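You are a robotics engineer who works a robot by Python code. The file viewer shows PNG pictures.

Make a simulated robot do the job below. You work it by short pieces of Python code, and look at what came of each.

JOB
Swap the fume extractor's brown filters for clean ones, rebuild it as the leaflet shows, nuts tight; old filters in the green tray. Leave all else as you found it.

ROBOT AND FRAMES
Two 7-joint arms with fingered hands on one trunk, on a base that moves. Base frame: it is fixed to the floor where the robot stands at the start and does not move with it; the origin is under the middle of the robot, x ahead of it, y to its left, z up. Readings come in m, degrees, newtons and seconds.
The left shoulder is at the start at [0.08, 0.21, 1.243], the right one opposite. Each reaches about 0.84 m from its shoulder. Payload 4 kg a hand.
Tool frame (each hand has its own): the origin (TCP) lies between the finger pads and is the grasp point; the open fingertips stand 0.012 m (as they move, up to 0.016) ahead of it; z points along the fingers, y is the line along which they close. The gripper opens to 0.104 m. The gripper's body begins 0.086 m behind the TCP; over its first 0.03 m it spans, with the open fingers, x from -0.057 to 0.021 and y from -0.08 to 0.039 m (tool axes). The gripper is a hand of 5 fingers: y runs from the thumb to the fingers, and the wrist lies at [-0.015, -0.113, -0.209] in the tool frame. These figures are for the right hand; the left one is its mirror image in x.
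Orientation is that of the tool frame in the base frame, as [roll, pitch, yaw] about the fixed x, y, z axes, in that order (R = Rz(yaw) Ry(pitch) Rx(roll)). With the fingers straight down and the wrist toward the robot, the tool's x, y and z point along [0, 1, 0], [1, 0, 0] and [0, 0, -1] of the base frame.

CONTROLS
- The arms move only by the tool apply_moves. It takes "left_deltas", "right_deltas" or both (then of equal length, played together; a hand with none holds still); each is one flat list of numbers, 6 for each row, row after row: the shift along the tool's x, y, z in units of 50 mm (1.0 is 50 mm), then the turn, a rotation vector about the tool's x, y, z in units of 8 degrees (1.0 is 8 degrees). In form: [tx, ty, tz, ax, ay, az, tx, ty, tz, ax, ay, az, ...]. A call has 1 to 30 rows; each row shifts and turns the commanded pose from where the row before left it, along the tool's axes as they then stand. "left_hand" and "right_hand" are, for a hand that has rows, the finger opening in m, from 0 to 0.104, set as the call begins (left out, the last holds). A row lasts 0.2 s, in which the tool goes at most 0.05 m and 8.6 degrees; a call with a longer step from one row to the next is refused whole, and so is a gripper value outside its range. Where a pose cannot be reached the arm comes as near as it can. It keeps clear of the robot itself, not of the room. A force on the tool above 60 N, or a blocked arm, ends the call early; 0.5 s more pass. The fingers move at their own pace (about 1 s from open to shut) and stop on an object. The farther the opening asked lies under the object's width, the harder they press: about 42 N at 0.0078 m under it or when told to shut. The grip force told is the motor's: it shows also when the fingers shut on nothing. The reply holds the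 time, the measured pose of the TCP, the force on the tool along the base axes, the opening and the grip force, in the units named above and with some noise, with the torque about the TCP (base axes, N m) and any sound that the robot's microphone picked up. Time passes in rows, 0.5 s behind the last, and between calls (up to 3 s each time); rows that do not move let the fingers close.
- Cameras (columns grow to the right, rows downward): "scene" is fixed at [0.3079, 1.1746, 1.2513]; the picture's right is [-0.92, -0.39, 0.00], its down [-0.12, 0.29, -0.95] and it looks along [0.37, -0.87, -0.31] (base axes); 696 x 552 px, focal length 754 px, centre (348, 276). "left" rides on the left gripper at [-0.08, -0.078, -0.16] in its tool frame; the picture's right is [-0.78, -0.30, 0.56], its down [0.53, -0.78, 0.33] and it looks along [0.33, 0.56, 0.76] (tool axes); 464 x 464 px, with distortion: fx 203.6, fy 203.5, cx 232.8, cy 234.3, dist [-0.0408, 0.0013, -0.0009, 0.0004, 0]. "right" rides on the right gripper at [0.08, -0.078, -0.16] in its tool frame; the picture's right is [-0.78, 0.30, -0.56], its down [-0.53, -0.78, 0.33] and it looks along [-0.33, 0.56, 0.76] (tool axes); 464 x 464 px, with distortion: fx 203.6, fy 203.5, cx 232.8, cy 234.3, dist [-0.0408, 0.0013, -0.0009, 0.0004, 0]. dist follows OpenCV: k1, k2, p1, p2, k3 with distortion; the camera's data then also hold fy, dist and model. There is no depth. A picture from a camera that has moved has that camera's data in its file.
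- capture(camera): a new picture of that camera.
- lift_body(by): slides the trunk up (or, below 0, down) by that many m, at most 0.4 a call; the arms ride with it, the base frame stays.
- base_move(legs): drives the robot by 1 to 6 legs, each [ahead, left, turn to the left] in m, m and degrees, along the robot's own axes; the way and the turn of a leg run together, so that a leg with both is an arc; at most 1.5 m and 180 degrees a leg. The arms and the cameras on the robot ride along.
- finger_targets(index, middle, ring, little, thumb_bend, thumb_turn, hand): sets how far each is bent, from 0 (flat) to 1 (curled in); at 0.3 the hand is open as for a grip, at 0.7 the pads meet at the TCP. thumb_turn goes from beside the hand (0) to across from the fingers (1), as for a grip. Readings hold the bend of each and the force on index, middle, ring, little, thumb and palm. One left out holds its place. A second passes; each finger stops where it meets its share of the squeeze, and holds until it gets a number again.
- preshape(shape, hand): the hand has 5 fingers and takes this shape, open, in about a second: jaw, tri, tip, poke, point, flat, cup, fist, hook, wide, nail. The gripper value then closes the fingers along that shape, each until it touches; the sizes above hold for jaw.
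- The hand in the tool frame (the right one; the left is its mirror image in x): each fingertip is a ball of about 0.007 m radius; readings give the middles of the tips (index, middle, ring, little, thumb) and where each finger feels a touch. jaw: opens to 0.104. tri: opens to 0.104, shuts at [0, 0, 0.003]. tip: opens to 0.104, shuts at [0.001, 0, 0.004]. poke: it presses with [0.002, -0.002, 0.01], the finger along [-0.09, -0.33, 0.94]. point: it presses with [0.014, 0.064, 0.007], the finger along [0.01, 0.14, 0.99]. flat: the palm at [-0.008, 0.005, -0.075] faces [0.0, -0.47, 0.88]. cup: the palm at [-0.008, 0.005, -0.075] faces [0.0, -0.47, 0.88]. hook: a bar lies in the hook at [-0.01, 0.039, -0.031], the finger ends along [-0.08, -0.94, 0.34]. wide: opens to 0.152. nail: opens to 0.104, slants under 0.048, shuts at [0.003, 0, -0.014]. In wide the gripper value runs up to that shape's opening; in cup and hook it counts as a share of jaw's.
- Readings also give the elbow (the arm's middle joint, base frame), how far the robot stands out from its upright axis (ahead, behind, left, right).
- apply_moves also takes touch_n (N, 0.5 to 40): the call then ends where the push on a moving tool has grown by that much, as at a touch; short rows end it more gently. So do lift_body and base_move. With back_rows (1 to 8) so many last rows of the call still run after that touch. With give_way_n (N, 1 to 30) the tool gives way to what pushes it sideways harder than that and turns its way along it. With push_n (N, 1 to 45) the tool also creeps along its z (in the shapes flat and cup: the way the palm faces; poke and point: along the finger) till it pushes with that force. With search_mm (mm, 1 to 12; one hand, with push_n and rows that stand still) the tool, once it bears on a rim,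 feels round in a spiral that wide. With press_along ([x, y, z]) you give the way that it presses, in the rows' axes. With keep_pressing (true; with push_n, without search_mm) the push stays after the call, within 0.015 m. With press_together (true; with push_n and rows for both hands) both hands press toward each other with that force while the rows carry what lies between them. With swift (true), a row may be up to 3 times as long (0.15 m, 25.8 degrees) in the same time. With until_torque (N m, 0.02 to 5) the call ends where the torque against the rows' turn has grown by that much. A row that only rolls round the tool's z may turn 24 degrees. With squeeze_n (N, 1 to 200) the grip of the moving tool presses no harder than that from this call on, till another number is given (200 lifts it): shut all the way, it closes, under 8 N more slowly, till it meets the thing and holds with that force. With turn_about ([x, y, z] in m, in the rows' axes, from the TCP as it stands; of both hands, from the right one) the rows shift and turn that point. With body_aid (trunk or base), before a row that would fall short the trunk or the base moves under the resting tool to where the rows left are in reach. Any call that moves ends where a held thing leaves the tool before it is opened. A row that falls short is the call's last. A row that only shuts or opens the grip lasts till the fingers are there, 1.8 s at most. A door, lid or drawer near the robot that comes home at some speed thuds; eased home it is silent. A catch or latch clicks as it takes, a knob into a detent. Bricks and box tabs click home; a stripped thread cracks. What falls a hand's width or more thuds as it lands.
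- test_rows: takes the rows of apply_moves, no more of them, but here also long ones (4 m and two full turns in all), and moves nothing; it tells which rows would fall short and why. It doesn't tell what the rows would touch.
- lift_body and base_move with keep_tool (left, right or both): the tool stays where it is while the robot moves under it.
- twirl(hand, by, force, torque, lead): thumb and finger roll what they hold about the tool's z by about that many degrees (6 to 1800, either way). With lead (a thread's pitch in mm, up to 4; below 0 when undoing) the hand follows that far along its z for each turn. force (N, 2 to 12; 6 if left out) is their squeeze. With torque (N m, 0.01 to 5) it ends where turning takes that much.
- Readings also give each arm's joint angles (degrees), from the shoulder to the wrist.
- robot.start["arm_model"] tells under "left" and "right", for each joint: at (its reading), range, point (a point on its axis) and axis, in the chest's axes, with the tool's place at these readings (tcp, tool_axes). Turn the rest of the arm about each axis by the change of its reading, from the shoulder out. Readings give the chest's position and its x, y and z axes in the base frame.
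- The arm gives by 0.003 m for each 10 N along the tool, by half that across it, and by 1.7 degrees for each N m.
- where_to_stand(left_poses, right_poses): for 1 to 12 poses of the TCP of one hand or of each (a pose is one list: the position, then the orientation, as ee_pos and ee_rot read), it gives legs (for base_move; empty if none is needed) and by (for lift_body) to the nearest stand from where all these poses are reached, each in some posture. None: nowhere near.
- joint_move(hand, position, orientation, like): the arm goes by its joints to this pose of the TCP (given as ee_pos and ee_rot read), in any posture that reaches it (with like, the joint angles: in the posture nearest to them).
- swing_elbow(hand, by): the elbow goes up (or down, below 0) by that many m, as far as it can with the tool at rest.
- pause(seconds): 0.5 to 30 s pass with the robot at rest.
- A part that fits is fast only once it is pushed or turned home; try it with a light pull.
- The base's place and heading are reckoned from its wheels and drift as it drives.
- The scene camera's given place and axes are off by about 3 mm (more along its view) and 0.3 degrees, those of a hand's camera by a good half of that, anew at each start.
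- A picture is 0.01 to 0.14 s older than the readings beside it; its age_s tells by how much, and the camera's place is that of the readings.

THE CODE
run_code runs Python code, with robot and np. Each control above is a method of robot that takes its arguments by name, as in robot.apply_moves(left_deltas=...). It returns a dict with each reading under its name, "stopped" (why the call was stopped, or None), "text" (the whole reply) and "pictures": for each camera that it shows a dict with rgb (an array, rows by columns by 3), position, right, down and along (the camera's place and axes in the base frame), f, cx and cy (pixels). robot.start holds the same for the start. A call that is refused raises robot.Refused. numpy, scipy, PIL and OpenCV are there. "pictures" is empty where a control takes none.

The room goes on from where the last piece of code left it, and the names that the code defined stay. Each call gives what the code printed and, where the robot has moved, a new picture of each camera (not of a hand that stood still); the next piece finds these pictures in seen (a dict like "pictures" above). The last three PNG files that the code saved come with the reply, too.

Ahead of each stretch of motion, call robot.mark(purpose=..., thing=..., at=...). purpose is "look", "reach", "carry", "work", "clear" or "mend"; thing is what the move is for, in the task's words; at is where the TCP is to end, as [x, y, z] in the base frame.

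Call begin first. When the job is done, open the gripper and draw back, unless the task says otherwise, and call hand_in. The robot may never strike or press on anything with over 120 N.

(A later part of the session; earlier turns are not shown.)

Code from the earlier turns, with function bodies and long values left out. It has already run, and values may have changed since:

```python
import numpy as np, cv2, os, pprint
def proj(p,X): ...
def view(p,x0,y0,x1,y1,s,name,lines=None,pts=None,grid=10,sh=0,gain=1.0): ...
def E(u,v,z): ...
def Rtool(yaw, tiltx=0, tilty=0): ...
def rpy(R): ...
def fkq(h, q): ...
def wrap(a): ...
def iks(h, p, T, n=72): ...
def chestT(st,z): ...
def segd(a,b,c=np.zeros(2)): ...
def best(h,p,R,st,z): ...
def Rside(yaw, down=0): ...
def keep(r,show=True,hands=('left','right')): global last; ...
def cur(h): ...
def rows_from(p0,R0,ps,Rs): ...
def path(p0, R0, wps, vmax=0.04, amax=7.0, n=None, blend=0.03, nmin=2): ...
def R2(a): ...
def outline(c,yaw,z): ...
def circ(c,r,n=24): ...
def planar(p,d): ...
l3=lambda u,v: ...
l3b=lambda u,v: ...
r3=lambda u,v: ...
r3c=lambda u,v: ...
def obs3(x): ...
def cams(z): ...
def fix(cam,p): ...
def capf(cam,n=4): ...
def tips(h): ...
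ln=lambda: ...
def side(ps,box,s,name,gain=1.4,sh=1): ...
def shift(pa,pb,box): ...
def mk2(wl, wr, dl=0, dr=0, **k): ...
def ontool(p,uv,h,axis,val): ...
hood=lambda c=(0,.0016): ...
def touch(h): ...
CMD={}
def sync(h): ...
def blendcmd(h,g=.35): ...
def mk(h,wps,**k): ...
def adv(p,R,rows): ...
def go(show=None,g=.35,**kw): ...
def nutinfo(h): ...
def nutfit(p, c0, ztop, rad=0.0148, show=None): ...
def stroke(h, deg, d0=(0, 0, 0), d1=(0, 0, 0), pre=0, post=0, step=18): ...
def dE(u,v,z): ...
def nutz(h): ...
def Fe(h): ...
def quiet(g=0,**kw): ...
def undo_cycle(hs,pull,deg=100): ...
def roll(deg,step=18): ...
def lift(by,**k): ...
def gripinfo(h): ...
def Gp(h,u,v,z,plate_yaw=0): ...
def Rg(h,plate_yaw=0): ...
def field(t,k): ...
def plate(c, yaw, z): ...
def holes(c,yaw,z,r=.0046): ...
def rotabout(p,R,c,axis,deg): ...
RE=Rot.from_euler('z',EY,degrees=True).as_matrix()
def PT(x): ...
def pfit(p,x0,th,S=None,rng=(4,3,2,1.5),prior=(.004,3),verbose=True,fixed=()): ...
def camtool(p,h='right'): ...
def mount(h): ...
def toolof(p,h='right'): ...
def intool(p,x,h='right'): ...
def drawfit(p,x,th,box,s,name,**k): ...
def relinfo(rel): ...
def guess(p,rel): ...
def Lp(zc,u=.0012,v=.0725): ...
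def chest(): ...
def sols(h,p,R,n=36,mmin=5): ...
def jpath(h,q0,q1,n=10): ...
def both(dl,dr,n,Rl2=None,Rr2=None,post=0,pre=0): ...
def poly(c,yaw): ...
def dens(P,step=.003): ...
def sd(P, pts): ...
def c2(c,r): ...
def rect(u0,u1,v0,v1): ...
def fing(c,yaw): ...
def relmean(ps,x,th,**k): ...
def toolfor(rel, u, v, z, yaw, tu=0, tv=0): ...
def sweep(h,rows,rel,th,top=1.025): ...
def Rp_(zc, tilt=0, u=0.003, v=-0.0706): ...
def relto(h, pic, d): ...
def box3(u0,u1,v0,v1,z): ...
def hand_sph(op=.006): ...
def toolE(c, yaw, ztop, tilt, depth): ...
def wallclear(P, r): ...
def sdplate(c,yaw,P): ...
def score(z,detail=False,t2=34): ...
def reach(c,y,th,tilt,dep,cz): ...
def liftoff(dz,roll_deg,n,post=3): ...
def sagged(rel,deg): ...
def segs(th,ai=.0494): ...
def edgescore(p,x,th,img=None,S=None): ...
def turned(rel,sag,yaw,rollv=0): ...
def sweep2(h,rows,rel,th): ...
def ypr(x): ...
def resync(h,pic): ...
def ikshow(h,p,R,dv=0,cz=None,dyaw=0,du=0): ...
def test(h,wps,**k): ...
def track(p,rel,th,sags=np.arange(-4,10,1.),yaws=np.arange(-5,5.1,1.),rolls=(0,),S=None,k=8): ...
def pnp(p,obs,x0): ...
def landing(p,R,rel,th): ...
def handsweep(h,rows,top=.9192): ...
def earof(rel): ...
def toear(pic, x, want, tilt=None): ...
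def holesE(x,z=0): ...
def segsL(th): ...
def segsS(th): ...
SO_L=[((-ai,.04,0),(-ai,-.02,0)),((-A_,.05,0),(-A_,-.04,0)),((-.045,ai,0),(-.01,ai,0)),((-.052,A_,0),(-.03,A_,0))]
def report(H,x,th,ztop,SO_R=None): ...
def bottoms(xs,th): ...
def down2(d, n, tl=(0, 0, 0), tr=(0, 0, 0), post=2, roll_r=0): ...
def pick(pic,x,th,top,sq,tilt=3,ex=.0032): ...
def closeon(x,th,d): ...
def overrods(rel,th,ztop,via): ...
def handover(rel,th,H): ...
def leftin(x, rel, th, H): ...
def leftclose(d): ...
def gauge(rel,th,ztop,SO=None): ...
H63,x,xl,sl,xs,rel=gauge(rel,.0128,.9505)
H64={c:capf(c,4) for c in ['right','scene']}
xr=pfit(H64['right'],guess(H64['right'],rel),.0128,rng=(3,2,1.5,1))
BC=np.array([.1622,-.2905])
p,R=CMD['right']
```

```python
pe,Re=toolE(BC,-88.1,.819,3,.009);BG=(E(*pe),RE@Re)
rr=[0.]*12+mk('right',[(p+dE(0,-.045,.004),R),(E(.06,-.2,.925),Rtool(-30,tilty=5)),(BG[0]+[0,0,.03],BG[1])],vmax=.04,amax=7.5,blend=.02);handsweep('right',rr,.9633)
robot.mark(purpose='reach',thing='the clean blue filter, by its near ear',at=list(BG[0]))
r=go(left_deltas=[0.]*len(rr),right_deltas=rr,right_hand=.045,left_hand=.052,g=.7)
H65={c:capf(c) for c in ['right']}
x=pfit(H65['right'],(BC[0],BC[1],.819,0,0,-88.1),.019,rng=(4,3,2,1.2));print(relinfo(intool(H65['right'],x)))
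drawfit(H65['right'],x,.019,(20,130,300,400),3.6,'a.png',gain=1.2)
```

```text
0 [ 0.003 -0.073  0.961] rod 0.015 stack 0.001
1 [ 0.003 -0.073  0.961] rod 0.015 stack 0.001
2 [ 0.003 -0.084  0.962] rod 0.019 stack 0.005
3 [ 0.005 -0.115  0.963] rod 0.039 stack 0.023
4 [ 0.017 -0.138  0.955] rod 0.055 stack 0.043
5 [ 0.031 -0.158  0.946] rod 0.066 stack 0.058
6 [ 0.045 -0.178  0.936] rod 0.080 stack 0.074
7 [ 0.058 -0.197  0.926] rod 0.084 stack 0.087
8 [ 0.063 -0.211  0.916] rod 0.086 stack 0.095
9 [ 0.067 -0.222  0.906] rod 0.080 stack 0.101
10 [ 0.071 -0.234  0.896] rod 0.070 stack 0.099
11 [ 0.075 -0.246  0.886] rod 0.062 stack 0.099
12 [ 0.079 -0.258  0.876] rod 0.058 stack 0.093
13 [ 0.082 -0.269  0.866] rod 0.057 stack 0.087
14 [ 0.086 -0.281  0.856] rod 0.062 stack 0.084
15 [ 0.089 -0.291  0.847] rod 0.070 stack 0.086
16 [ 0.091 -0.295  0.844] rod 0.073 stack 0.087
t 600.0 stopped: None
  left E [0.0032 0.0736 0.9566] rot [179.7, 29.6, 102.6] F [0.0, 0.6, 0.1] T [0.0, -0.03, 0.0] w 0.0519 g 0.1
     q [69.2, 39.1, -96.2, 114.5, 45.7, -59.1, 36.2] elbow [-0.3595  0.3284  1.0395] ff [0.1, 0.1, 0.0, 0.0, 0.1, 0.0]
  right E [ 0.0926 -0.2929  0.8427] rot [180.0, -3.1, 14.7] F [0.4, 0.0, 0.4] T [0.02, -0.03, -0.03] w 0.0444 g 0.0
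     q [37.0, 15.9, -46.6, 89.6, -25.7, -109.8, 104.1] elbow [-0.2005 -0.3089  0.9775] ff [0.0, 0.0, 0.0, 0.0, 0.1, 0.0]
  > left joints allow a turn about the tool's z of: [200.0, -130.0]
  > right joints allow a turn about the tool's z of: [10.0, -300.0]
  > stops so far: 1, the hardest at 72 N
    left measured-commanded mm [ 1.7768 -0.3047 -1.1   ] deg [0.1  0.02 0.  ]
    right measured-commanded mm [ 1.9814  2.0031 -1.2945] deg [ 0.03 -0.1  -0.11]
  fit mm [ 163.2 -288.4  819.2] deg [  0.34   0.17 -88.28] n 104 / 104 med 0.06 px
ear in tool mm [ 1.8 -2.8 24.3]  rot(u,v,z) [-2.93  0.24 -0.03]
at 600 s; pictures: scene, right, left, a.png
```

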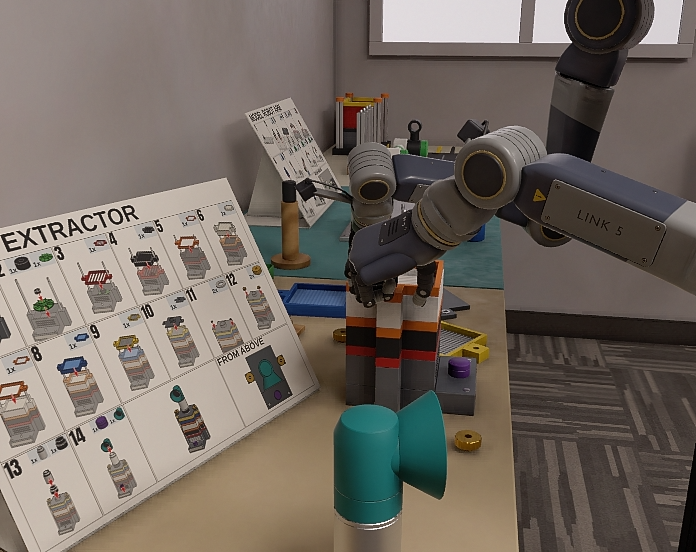

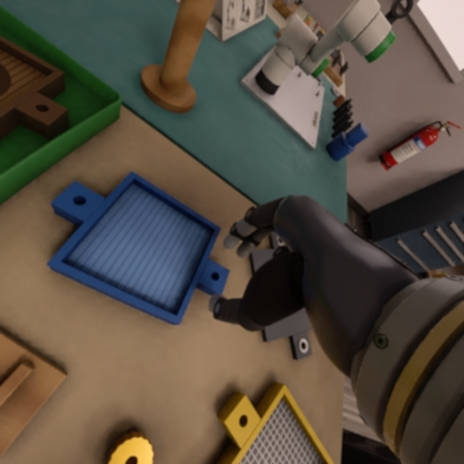

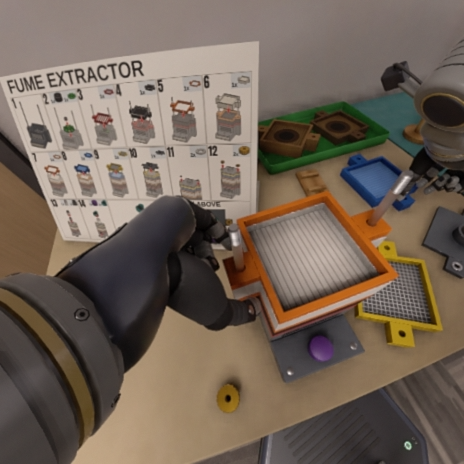

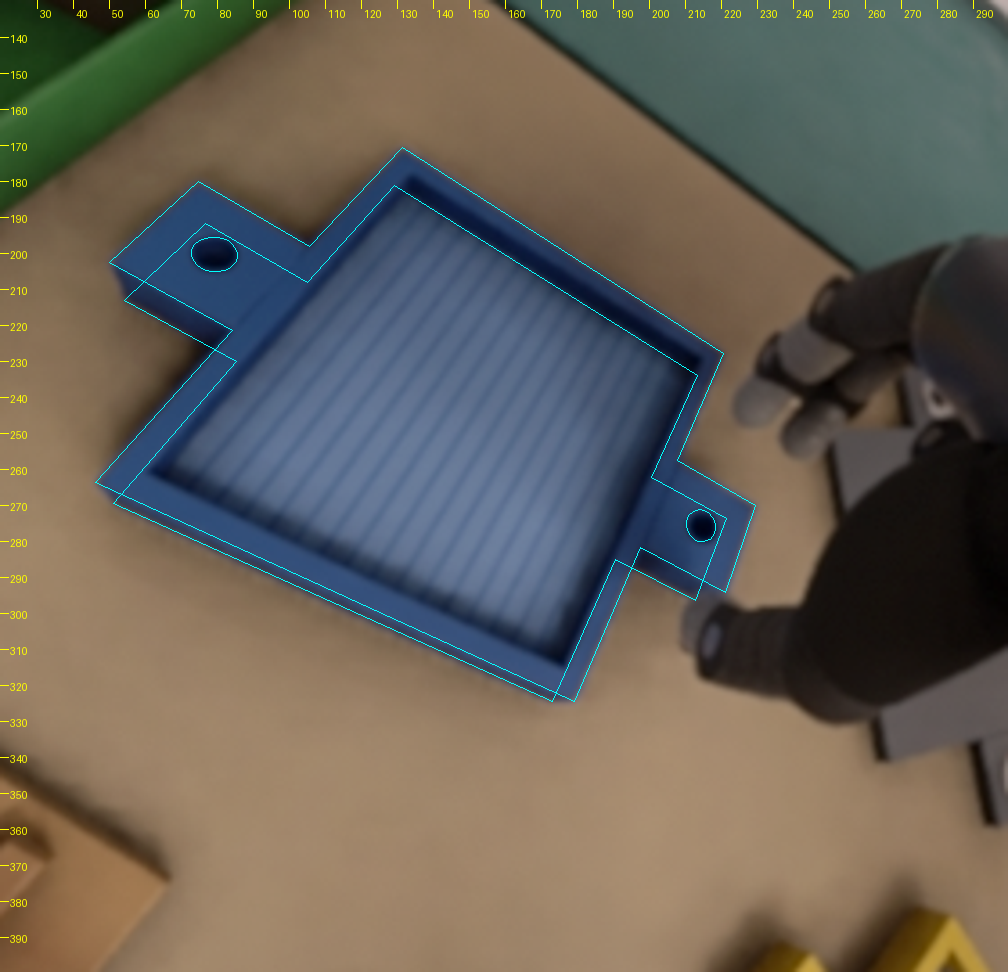

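```python
def pick(pic,x,th,top,sq,tilt=3,ex=.003):
    resync('right',pic)
    G=toear(pic,x,(ex,-.0022,-top+.0005),tilt)
    r=go(right_deltas=mk('right',[(G[0]+[0,0,.014],G[1]),G],vmax=.007,blend=.003),touch_n=5,squeeze_n=sq,g=.3)
    P=capf('right');x=pfit(P,x,th,rng=(2.5,1.5,1));rel=intool(P,x);print(relinfo(rel));e=earof(rel)
    d=e-[ex,-.0022,-top]
    if r['stopped'] or np.abs(d).max()>.003: print('NOT CLOSED');return P,x,rel,False
    d[np.abs(d)<.0007]=0
    p,R=CMD['right']
    go(right_deltas=rows_from(p,R,[p+R@d],[R])+[0.]*30,right_hand=0.,g=.1);gripinfo('right')
    P=capf('right');x=pfit(P,x,th,rng=(2.5,1.5,1));rel=intool(P,x);print(relinfo(rel));return P,x,rel,True
P66,x,rel,ok=pick(H65['right'],x,.019,.0045,23)
drawfit(P66,x,.019,(20,130,300,400),3.6,'a.png',gain=1.2)
resync('right',P66);rs=turned(rel,7,0);xe=x[:3];yaw0=ypr(x)[0]
w1=[toolfor(rs,xe[0],xe[1],xe[2]+.022,yaw0),toolfor(rs,.15,-.26,.90,-55),toolfor(rs,.09,-.19,.975,-16)]
rr=test('right',w1,vmax=.025,amax=6,blend=.01);sweep2('right',rr,rs,.019);handsweep('right',rr,.9633)
```

```text
t 602.0 stopped: None
  right E [ 0.0911 -0.293   0.8144] rot [179.8, -2.9, 14.7] F [0.1, -0.4, 0.2] T [-0.02, 0.02, 0.04] w 0.0444 g 0.1
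     q [38.6, 14.7, -48.7, 85.4, -25.4, -105.1, 107.0] elbow [-0.2079 -0.3069  0.973 ] ff [0.1, 0.0, 0.0, 0.1, 0.0, 0.0]
  > right joints allow a turn about the tool's z of: [20.0, -290.0]
  > stops so far: 1, the hardest at 72 N
    right measured-commanded mm [-0.407  -0.2921 -0.5111] deg [-0.22  0.05  0.06]
  fit mm [ 162.8 -289.6  819.2] deg [  0.11   0.29 -88.29] n 102 / 104 med 0.04 px
ear in tool mm [ 3.7 -2.5 -4.9]  rot(u,v,z) [-2.94  0.3  -0.1 ]
t 603.9 stopped: None
  right E [ 0.0909 -0.2929  0.8142] rot [179.8, -2.9, 14.7] F [-0.4, -0.3, -0.9] T [0.0, 0.01, -0.02] w 0.0187 g 23.1
     q [38.6, 14.6, -48.8, 85.3, -25.4, -105.1, 107.1] elbow [-0.2107 -0.3057  0.9766] ff [11.3, 10.3, 0.0, 0.0, 21.6, 0.0]
  > right joints allow a turn about the tool's z of: [20.0, -290.0]
  > stops so far: 1, the hardest at 72 N
    right measured-commanded mm [-0.4575 -0.0623 -0.5578] deg [-0.15  0.03  0.04]
right_touch: [[0.0081, 0.0121, 0.0042], [-0.0087, 0.0131, 0.0037], -, -, [0.0009, -0.0157, 0.0028]]
[[0.0078, 0.0163, 0.0042], [-0.0093, 0.0163, 0.0037], [-0.025, -0.0071, -0.0627], [-0.0364, -0.0074, -0.0682], [-0.0004, -0.021, 0.0033]]
Fmean E [ 0.04 -0.04  0.07] w 0.0187 g 23.1 [11.3, 10.3, 0.0, 0.0, 21.6, 0.0]
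  fit mm [ 162.8 -288.8  819.3] deg [  0.09   0.35 -88.65] n 104 / 104 med 0.09 px
ear in tool mm [ 3.8 -3.6 -5.2]  rot(u,v,z) [-2.97  0.34 -0.45]
15 every row is in reach
0 c [ 0.163 -0.288  0.818] low 0.791 stack 0.178 leaflet 0.244 cam [ 0.15 -0.21  0.99] step 5 1.8
1 c [ 0.163 -0.288  0.839] low 0.819 stack 0.178 leaflet 0.240 cam [ 0.14 -0.21  1.  ] step 15 4.7
2 c [ 0.162 -0.283  0.852] low 0.833 stack 0.176 leaflet 0.233 cam [ 0.13 -0.21  1.02] step 11 5.3
3 c [ 0.161 -0.278  0.862] low 0.843 stack 0.174 leaflet 0.221 cam [ 0.12 -0.21  1.03] step 11 6.0
4 c [ 0.159 -0.272  0.872] low 0.853 stack 0.173 leaflet 0.207 cam [ 0.11 -0.21  1.04] step 11 6.0
5 c [ 0.156 -0.267  0.883] low 0.864 stack 0.173 leaflet 0.195 cam [ 0.1  -0.21  1.05] step 11 6.0
6 c [ 0.153 -0.263  0.893] low 0.874 stack 0.171 leaflet 0.184 cam [ 0.09 -0.21  1.06] step 11 6.0
7 c [ 0.147 -0.256  0.904] low 0.885 stack 0.161 leaflet 0.173 cam [ 0.08 -0.21  1.07] step 11 6.0
8 c [ 0.139 -0.243  0.916] low 0.897 stack 0.141 leaflet 0.159 cam [ 0.07 -0.2   1.08] step 14 6.0
9 c [ 0.131 -0.232  0.927] low 0.908 stack 0.122 leaflet 0.149 cam [ 0.06 -0.2   1.09] step 14 6.0
10 c [ 0.121 -0.221  0.939] low 0.920 stack 0.104 leaflet 0.133 cam [ 0.05 -0.2   1.1 ] step 14 6.0
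11 c [ 0.112 -0.21   0.95 ] low 0.931 stack 0.088 leaflet 0.121 cam [ 0.03 -0.19  1.12] step 14 6.0
12 c [ 0.102 -0.2    0.961] low 0.942 stack 0.074 leaflet 0.115 cam [ 0.02 -0.19  1.13] step 14 6.0
13 c [ 0.093 -0.193  0.972] low 0.953 stack 0.059 leaflet 0.110 cam [ 0.01 -0.19  1.14] step 12 5.3
14 c [ 0.09  -0.19   0.975] low 0.956 stack 0.055 leaflet 0.109 cam [ 0.01 -0.19  1.14] step 4 1.8
0 [ 0.09  -0.294  0.82 ] rod 0.066 stack 0.069
1 [ 0.09  -0.294  0.835] rod 0.061 stack 0.072
2 [ 0.09  -0.296  0.846] rod 0.067 stack 0.082
3 [ 0.091 -0.298  0.856] rod 0.077 stack 0.096
4 [ 0.091 -0.3    0.867] rod 0.089 stack 0.110
5 [ 0.092 -0.302  0.877] rod 0.103 stack 0.126
6 [ 0.092 -0.304  0.888] rod 0.119 stack 0.142
7 [ 0.091 -0.302  0.899] rod 0.133 stack 0.157
8 [ 0.088 -0.296  0.91 ] rod 0.143 stack 0.168
9 [ 0.085 -0.289  0.921] rod 0.155 stack 0.176
10 [ 0.083 -0.282  0.933] rod 0.166 stack 0.175
11 [ 0.08  -0.276  0.944] rod 0.174 stack 0.171
12 [ 0.077 -0.269  0.956] rod 0.177 stack 0.168
13 [ 0.074 -0.263  0.966] rod 0.175 stack 0.165
14 [ 0.073 -0.261  0.969] rod 0.175 stack 0.164
at 604 s; pictures: scene, right, a.png
```

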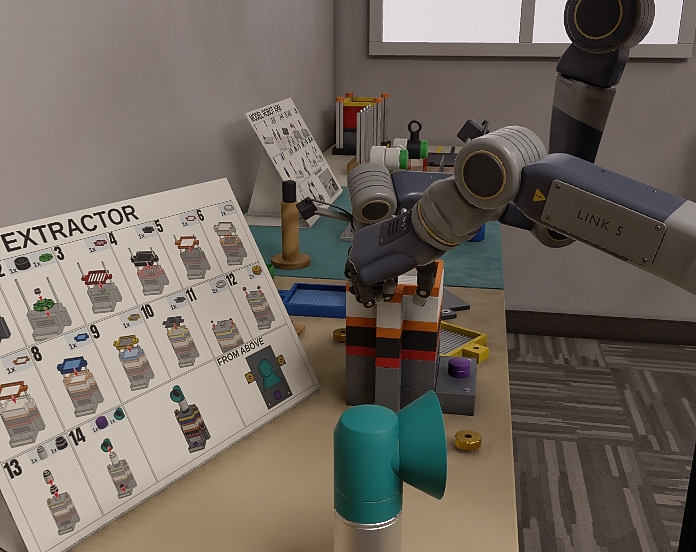

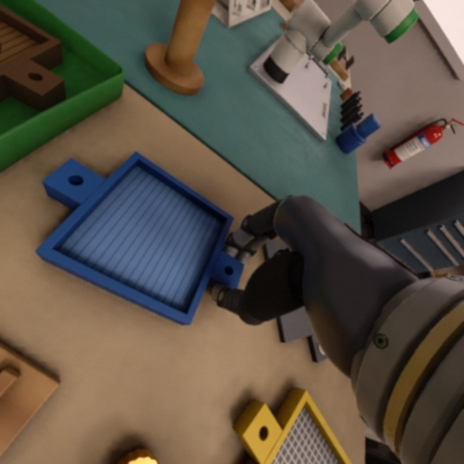

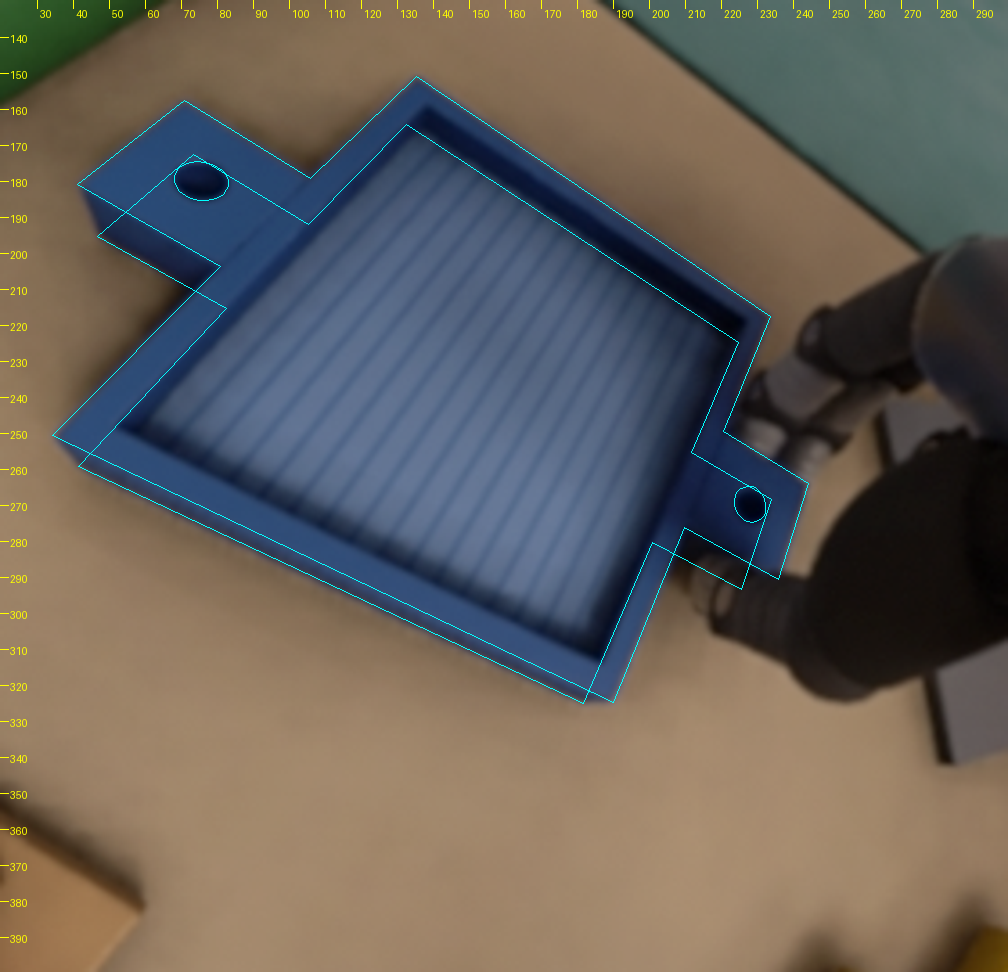

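```python
robot.mark(purpose='carry',thing='the clean blue filter',at=list(E(.003,-.071,.978)))
r=go(right_deltas=rr,g=.5);gripinfo('right')
P67=capf('right');x,rel=track(P67,rel,.019,sags=np.arange(2,16,1.),yaws=np.arange(-8,7.1,1));print(ypr(x))
if not r['stopped'] and abs(ypr(x)[1])<6:
    lift(.088)
    P68=capf('right');x,rel=track(P68,rel,.019,sags=np.arange(-2,5,1.),yaws=np.arange(-7,7.1,1));print(ypr(x))
    resync('right',P68);sync('left')
    kw=overrods(rel,.019,1.057,[toolfor(rel,.03,-.11,1.068,-4,1.5)])
    print(robot.test_rows(**kw)['text']);sweep2('right',kw['right_deltas'],rel,.019)
    drawfit(P68,x,.019,(20,130,300,400),3.6,'a.png',gain=1.2)
```

```text
t 607.4 stopped: None
  right E [ 0.0742 -0.2622  0.9719] rot [179.5, -10.0, 87.3] F [-0.2, -0.2, -1.0] T [-0.04, -0.02, 0.01] w 0.019 g 23.2
     q [53.6, 1.8, -36.2, 127.5, 1.0, -90.2, 16.5] elbow [-0.2765 -0.2727  0.9665] ff [10.5, 12.0, 0.0, 0.0, 22.5, 0.0]
  > right joints allow a turn about the tool's z of: [40.0, -240.0]
  > stops so far: 1, the hardest at 72 N
    right measured-commanded mm [ 0.8143 -1.0402  2.4252] deg [ 0.03 -0.09 -0.09]
right_touch: [[0.0078, 0.0118, 0.0046], [-0.0094, 0.0122, 0.0044], -, -, [-0.0007, -0.0163, 0.0031]]
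[[0.0078, 0.0163, 0.0042], [-0.0093, 0.0163, 0.0037], [-0.0243, -0.0043, -0.0659], [-0.0378, -0.0059, -0.0713], [-0.0003, -0.0219, 0.0026]]
Fmean E [ 0.04 -0.04  0.07] w 0.019 g 23.2 [10.5, 12.0, 0.0, 0.0, 22.5, 0.0]
  fit mm [  90.2 -193.6  977.6] deg [  0.2   -0.53 -15.71] n 99 / 104 med 0.08 px
  scores [7.13 7.13 6.14 5.64 5.56 6.68 6.36 6.19] ear in tool mm [ 3.7 -3.6 -4.2]  rot(u,v,z) [-9.43 -0.12 -0.01]
[-15.7    0.27  -0.49]
t 609.0 stopped: None
  left E [0.0031 0.0745 1.0445] rot [179.8, 29.6, 102.7] F [-0.2, 0.1, 0.7] T [-0.01, -0.01, -0.03] w 0.0519 g 0.0
     q [69.2, 39.0, -96.3, 114.2, 45.7, -58.9, 35.9] elbow [-0.3617  0.3303  1.1263] ff [0.0, 0.0, 0.0, 0.0, 0.0, 0.0]
  right E [ 0.0744 -0.2626  1.0585] rot [179.5, -10.0, 87.3] F [0.7, 0.4, -1.1] T [-0.06, 0.02, -0.06] w 0.019 g 23.2
     q [56.6, 1.6, -39.2, 127.3, 1.0, -89.9, 16.5] elbow [-0.2761 -0.2732  1.0567] ff [10.6, 12.1, 0.0, 0.0, 22.5, 0.0]
  > stops so far: 1, the hardest at 72 N
    left measured-commanded mm [ 0.4417  0.8529 -0.43  ]
    right measured-commanded mm [ 0.6102 -0.977  -0.1874]
chest 1.2701 -> 1.3596
  fit mm [  90.5 -193.  1064.1] deg [  0.1   -0.57 -15.77] n 103 / 104 med 0.07 px
  scores [7.06 7.06 7.06 5.66 5.89 5.93 6.01 5.39] ear in tool mm [ 3.9 -3.6 -4.7]  rot(u,v,z) [-9.62 -0.24  0.  ]
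[-15.77   0.18  -0.55]
every row is in reach
left fingertips at the last pose, as now bent (base frame): [[0.609, 0.413, 1.075], [0.566, 0.437, 1.115], [0.559, 0.454, 1.113], [0.555, 0.466, 1.114], [0.544, 0.398, 1.075]]
right fingertips at the last pose, as now bent (base frame): [[0.628, 0.263, 1.049], [0.632, 0.247, 1.046], [0.618, 0.214, 1.112], [0.619, 0.202, 1.114], [0.594, 0.246, 1.048]]
0 c [ 0.085 -0.185  1.064] low 1.045 stack 0.048 leaflet 0.121 cam [ 0.01 -0.19  1.23] step 8 1.1
1 c [ 0.069 -0.163  1.065] low 1.045 stack 0.020 leaflet 0.119 cam [-0.01 -0.17  1.23] step 25 3.2
2 c [ 0.051 -0.138  1.067] low 1.046 stack -0.007 leaflet 0.116 cam [-0.03 -0.15  1.23] step 28 3.5
3 c [ 0.036 -0.112  1.067] low 1.046 stack -0.026 leaflet 0.119 cam [-0.04 -0.13  1.23] step 28 2.8
4 c [ 0.025 -0.086  1.065] low 1.044 stack -0.041 leaflet 0.125 cam [-0.05 -0.11  1.23] step 28 2.0
5 c [ 0.016 -0.059  1.063] low 1.042 stack -0.052 leaflet 0.132 cam [-0.06 -0.08  1.23] step 28 1.2
6 c [ 0.009 -0.032  1.06 ] low 1.040 stack -0.033 leaflet 0.138 cam [-0.07 -0.05  1.23] step 28 1.0
7 c [ 0.002 -0.008  1.058] low 1.038 stack -0.009 leaflet 0.143 cam [-0.07 -0.03  1.22] step 25 0.9
8 c [0.    0.    1.057] low 1.037 stack -0.001 leaflet 0.144 cam [-0.07 -0.02  1.22] step 8 0.3
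at 609 s; pictures: scene, right, left, a.png
```

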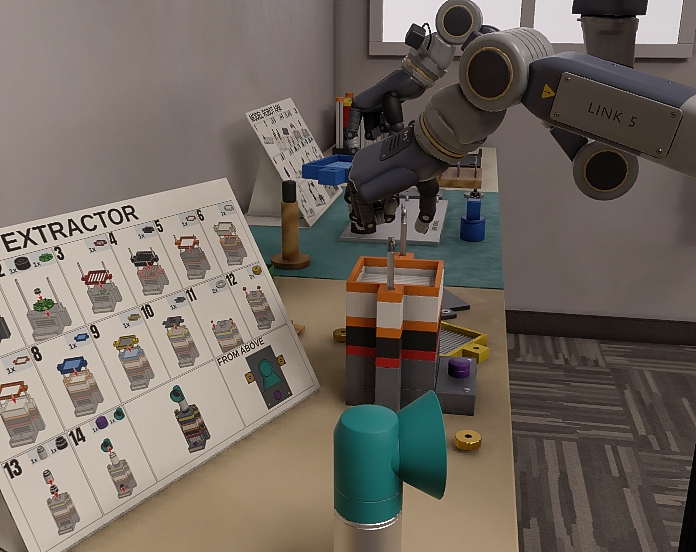

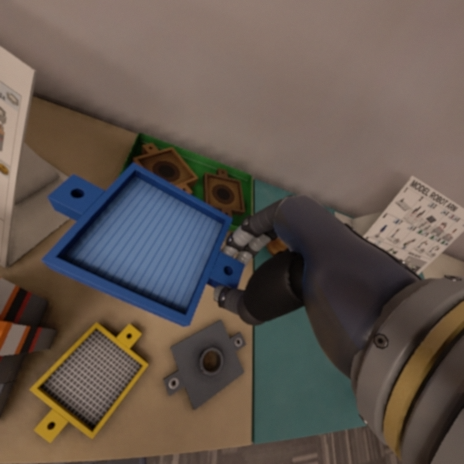

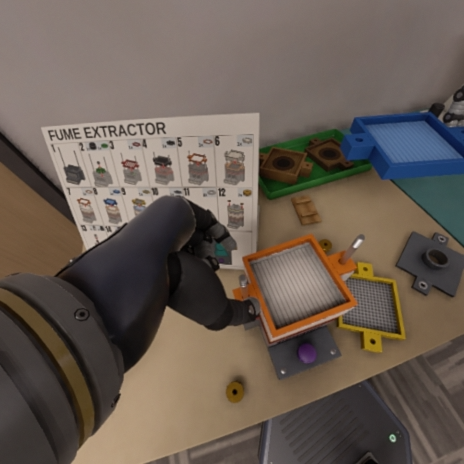

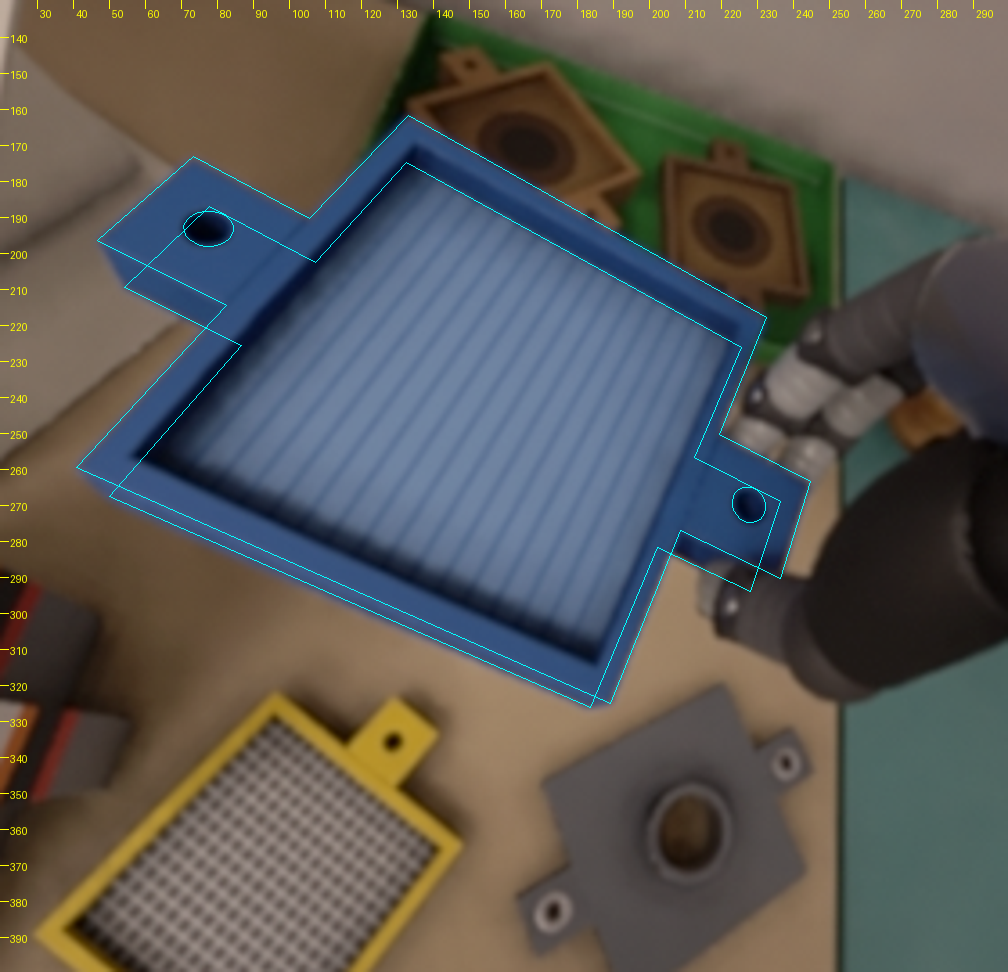

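```python
r=go(**kw,left_hand=.054,g=.6)
H69={c:capf(c) for c in ['left','right']}
x,rel=handover(rel,.019,H69)
if abs(ypr(x)[0])<4 and abs(ypr(x)[1])<4:
    x,rel,hs,Lc=leftin(x,rel,.019,H69)
    d=np.array([0,(hs[0,1]+.003)-Lc[1],(hs[0,2]-.009)-Lc[2]]);print(d)
    if abs(hs[0,0]-Lc[0])<.009 and np.abs(d).max()<.005:
        leftclose(d)
        H70,x,xl,sl,xs,rel=gauge(rel,.019,.9633)
```

```text
t 611.2 stopped: None
  left E [0.0024 0.0885 1.0776] rot [179.8, 30.2, 102.8] F [0.2, 0.1, 0.3] T [0.02, 0.01, 0.01] w 0.0532 g 0.1
     q [68.2, 42.8, -90.1, 116.9, 51.7, -63.1, 36.4] elbow [-0.3558  0.3442  1.1405] ff [0.0, 0.1, 0.1, 0.0, 0.0, 0.0]
  right E [ 0.0032 -0.0699  1.0501] rot [179.8, -10.6, 103.0] F [-0.1, 0.4, -0.5] T [-0.07, -0.03, 0.03] w 0.0187 g 23.0
     q [33.4, -1.7, -62.5, 127.4, -19.2, -91.5, 39.8] elbow [-0.2854 -0.2799  1.0599] ff [10.4, 12.1, 0.0, 0.1, 22.6, 0.1]
  > left joints allow a turn about the tool's z of: [200.0, -130.0]
  > right joints allow a turn about the tool's z of: [20.0, -260.0]
  > stops so far: 1, the hardest at 72 N
    left measured-commanded mm [ 0.22   -1.9841 -1.0769] deg [-0.16 -0.21 -0.01]
    right measured-commanded mm [-0.6108  1.6853 -0.5714] deg [ 0.27 -0.39  0.03]
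  fit mm [  -2.8    1.6 1056.2] deg [-0.13  0.16  1.35] n 103 / 104 med 0.07 px
  scores [8.43 8.43 8.43 6.79 6.17 6.71 6.96 6.64] ear in tool mm [ 4.  -3.7 -4.5]  rot(u,v,z) [-10.55   0.37   1.27]
[ 1.35 -0.13  0.17] [[-4.4, 70.5, 1056.0], [-1.1, -67.4, 1056.4]]
t 612.7 stopped: None
  left E [0.0033 0.0782 1.0515] rot [179.9, 29.8, 102.8] F [-0.1, -0.4, -0.6] T [0.0, -0.01, 0.0] w 0.0532 g 0.0
     q [69.0, 39.3, -94.6, 115.2, 46.7, -60.5, 36.0] elbow [-0.3613  0.3293  1.1287] ff [0.0, 0.0, 0.0, 0.1, 0.0, 0.0]
  right E [ 0.0038 -0.0714  1.0512] rot [-180.0, -10.8, 101.8] F [0.4, 0.5, -1.1] T [-0.04, -0.01, 0.01] w 0.0186 g 23.4
     q [33.3, -0.8, -62.6, 127.1, -19.0, -92.2, 41.3] elbow [-0.2787 -0.2785  1.0587] ff [11.8, 10.9, 0.0, 0.0, 22.6, 0.0]
  > left joints allow a turn about the tool's z of: [200.0, -130.0]
  > right joints allow a turn about the tool's z of: [20.0, -260.0]
  > stops so far: 1, the hardest at 72 N
    left measured-commanded mm [0.9993 2.7487 1.175 ] deg [ 0.21 -0.04 -0.06]
    right measured-commanded mm [-0.9226  0.0805  0.3798] deg [0.16 0.16 0.19]
  fit mm [   1.7    1.8 1056.1] deg [-0.19  1.08 -0.29] n 103 / 104 med 0.07 px
  scores [8.59 8.59 8.59 7.28 6.39 5.42 5.32 5.53] ear in tool mm [ 4.8 -3.4 -4.5]  rot(u,v,z) [-10.94   1.02   0.66]
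[-0.29 -0.19  1.08] [[2.1, 70.8, 1055.9], [1.4, -67.2, 1056.3]]
left contact [   3.3493   76.2487 1048.0359] under the top 7.828292612097387
[ 0.     -0.0025 -0.0012]
t 614.3 stopped: None
  left E [0.003  0.075  1.0524] rot [179.9, 29.8, 102.8] F [0.0, -0.1, 0.1] T [-0.01, 0.01, 0.0] w 0.0243 g 9.1
     q [68.6, 39.0, -94.7, 115.1, 46.2, -60.5, 36.3] elbow [-0.3602  0.3289  1.1277] ff [2.6, 0.0, 0.0, 0.0, 2.4, 0.0]
  > left joints allow a turn about the tool's z of: [200.0, -130.0]
  > stops so far: 1, the hardest at 72 N
    left measured-commanded mm [0.3744 1.1895 2.8942] deg [ 0.15 -0.03 -0.04]
left_touch: [[0.0001, 0.0146, 0.0041], -, -, -, [0.0004, -0.0133, 0.0024]]
[[-0.0011, 0.021, 0.0045], [0.0096, -0.0046, -0.0478], [0.0259, -0.0067, -0.0559], [0.0357, -0.008, -0.0622], [0.0, -0.0188, 0.003]]
Fmean E [-0.07  0.02 -0.13] w 0.0243 g 9.1 [2.6, 0.0, 0.0, 0.0, 2.4, 0.0]
right [-0.2404 -0.109  -0.66  ]
  fit mm [   2.4    1.9 1055.7] deg [-0.35  1.15 -0.73] n 103 / 104 med 0.07 px
  scores [8.49 8.49 8.49] ear in tool mm [ 4.9 -3.2 -4.3]  rot(u,v,z) [-11.12   1.04   0.19]
  fit mm [   2.6   -0.3 1055.7] deg [ 0.29  1.5  -0.34] n 128 / 132 med 0.13 px
  fit mm [  0.7  -1.4 963.3] deg [-0.  0.  0.] n 64 / 68 med 0.38 px
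  fit mm [   1.3    0.8 1056.4] deg [-1.55  1.32 -0.53] n 71 / 78 med 0.26 px
bottom holes: scene [[1.5, 69.3, 1035.5], [0.2, -68.6, 1039.3]] 
   left [[2.5, 68.8, 1037.1], [1.7, -69.2, 1036.4]] 
   right [[2.9, 70.8, 1036.3], [1.1, -67.2, 1037.1]] 
   v left cam against stack 1.1
at 614 s; pictures: scene, right, left, c.png, a.png
```

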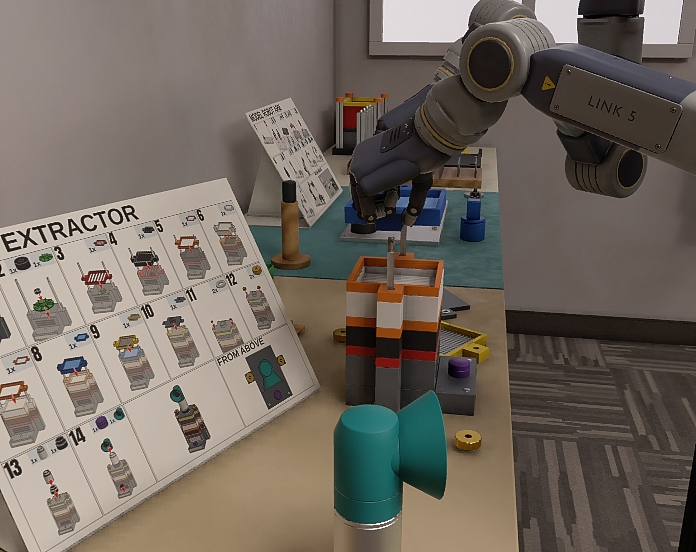

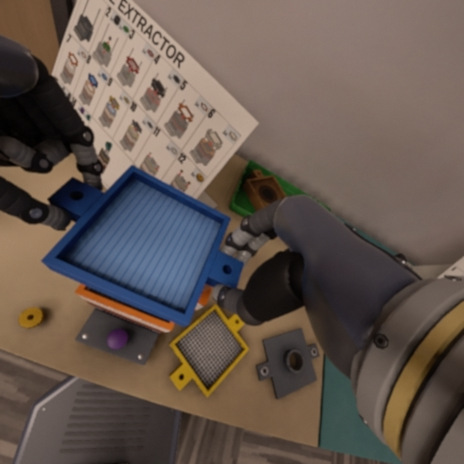

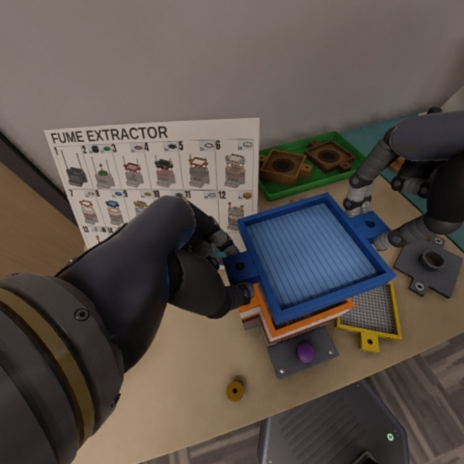

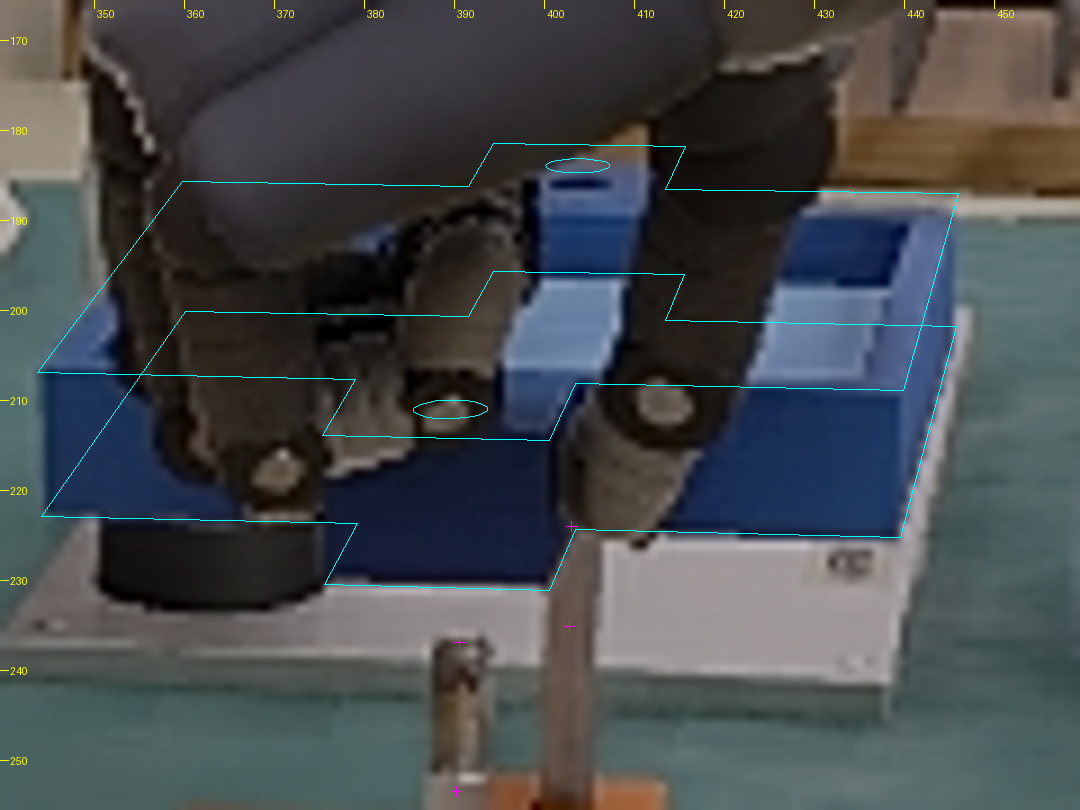

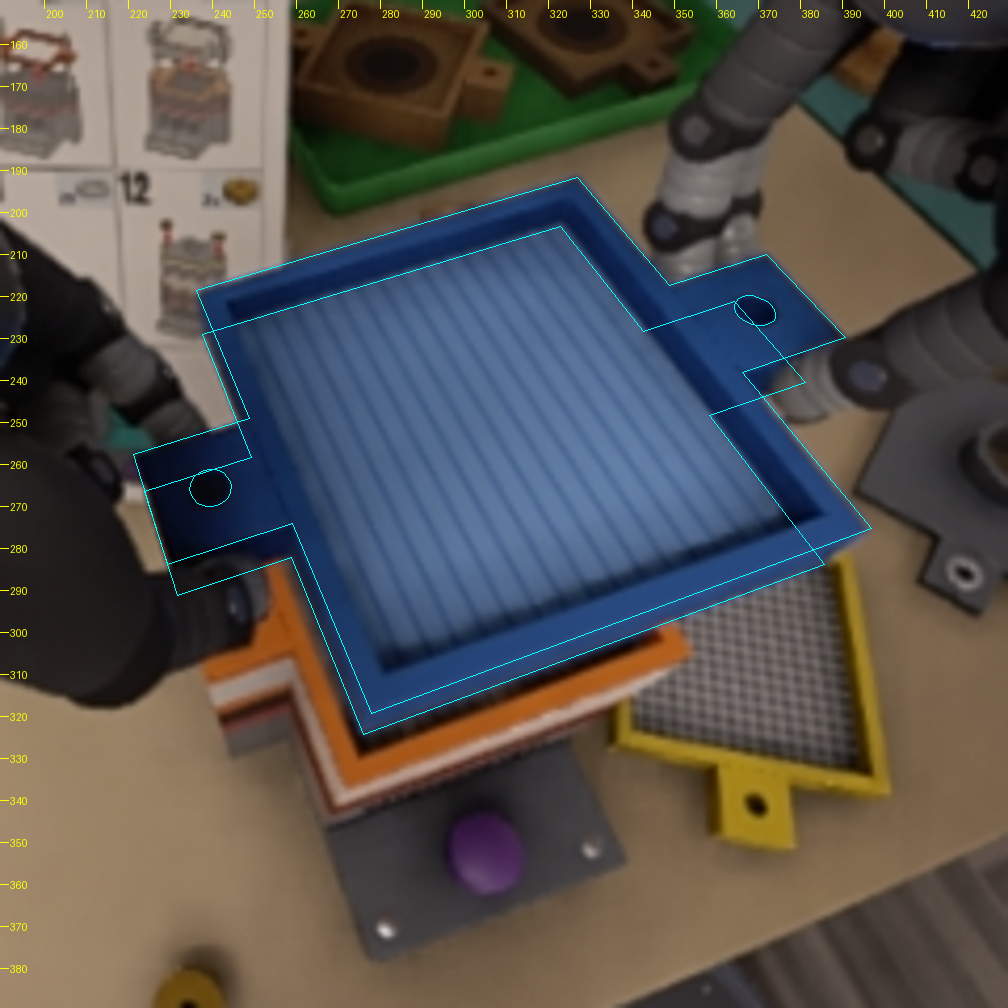

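```python
resync('left',H70['left']);resync('right',H70['right'])
robot.mark(purpose='carry',thing='clean blue filter',at=[float(a) for a in CMD['right'][0]+[0,0,-.073]])
r=go(**down2(.006,2,(-.0012,-.0007,0),(0,-.0007,0),post=0),g=0)
H71,x,xl,sl,xs,rel=gauge(rel,.019,.9633)
```

```text
t 615.1 stopped: None
  left E [0.0018 0.0742 1.0449] rot [179.8, 29.8, 102.6] F [0.9, 0.0, -0.1] T [0.02, -0.01, 0.02] w 0.0248 g 8.8
     q [69.6, 38.3, -96.1, 114.6, 45.4, -59.6, 35.6] elbow [-0.364   0.3285  1.1246] ff [7.8, 0.1, 0.0, 0.1, 7.5, 0.0]
  right E [ 0.0058 -0.0712  1.0473] rot [-179.9, -10.8, 101.9] F [-0.8, 0.9, -1.4] T [-0.04, 0.01, 0.04] w 0.0186 g 22.7
     q [33.7, -2.3, -61.8, 126.5, -19.3, -90.4, 40.1] elbow [-0.2862 -0.2743  1.0592] ff [11.1, 11.4, 0.0, 0.0, 23.0, 0.0]
  > left joints allow a turn about the tool's z of: [200.0, -130.0]
  > right joints allow a turn about the tool's z of: [20.0, -260.0]
  > stops so far: 1, the hardest at 72 N
    left measured-commanded mm [0.4615 0.8766 0.2565] deg [ 0.03 -0.08 -0.14]
    right measured-commanded mm [1.4296 0.7458 2.2341] deg [0.02 0.02 0.06]
  fit mm [   1.7   -0.  1051. ] deg [-0.85  1.71  0.67] n 103 / 104 med 0.07 px
  scores [8.29 8.29 8.29] ear in tool mm [ 4.9 -3.3 -4.6]  rot(u,v,z) [-11.42   1.54   1.5 ]
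  fit mm [   1.2   -0.8 1051.3] deg [0.19 1.82 0.9 ] n 126 / 132 med 0.13 px
  fit mm [ -0.7  -1.  963.3] deg [ 0.  0. -0.] n 58 / 68 med 0.21 px
  fit mm [   1.6   -0.4 1048.9] deg [-0.05  1.76  0.79] n 71 / 78 med 0.14 px
bottom holes: scene [[0.0, 68.5, 1029.9], [1.9, -69.4, 1030.0]] 
   left [[-0.5, 68.2, 1032.6], [1.7, -69.8, 1032.1]] 
   right [[0.3, 68.7, 1031.0], [1.9, -69.3, 1033.0]] 
   v left cam against stack 0.2
at 615 s; pictures: scene, right, left, c.png, a.png
```

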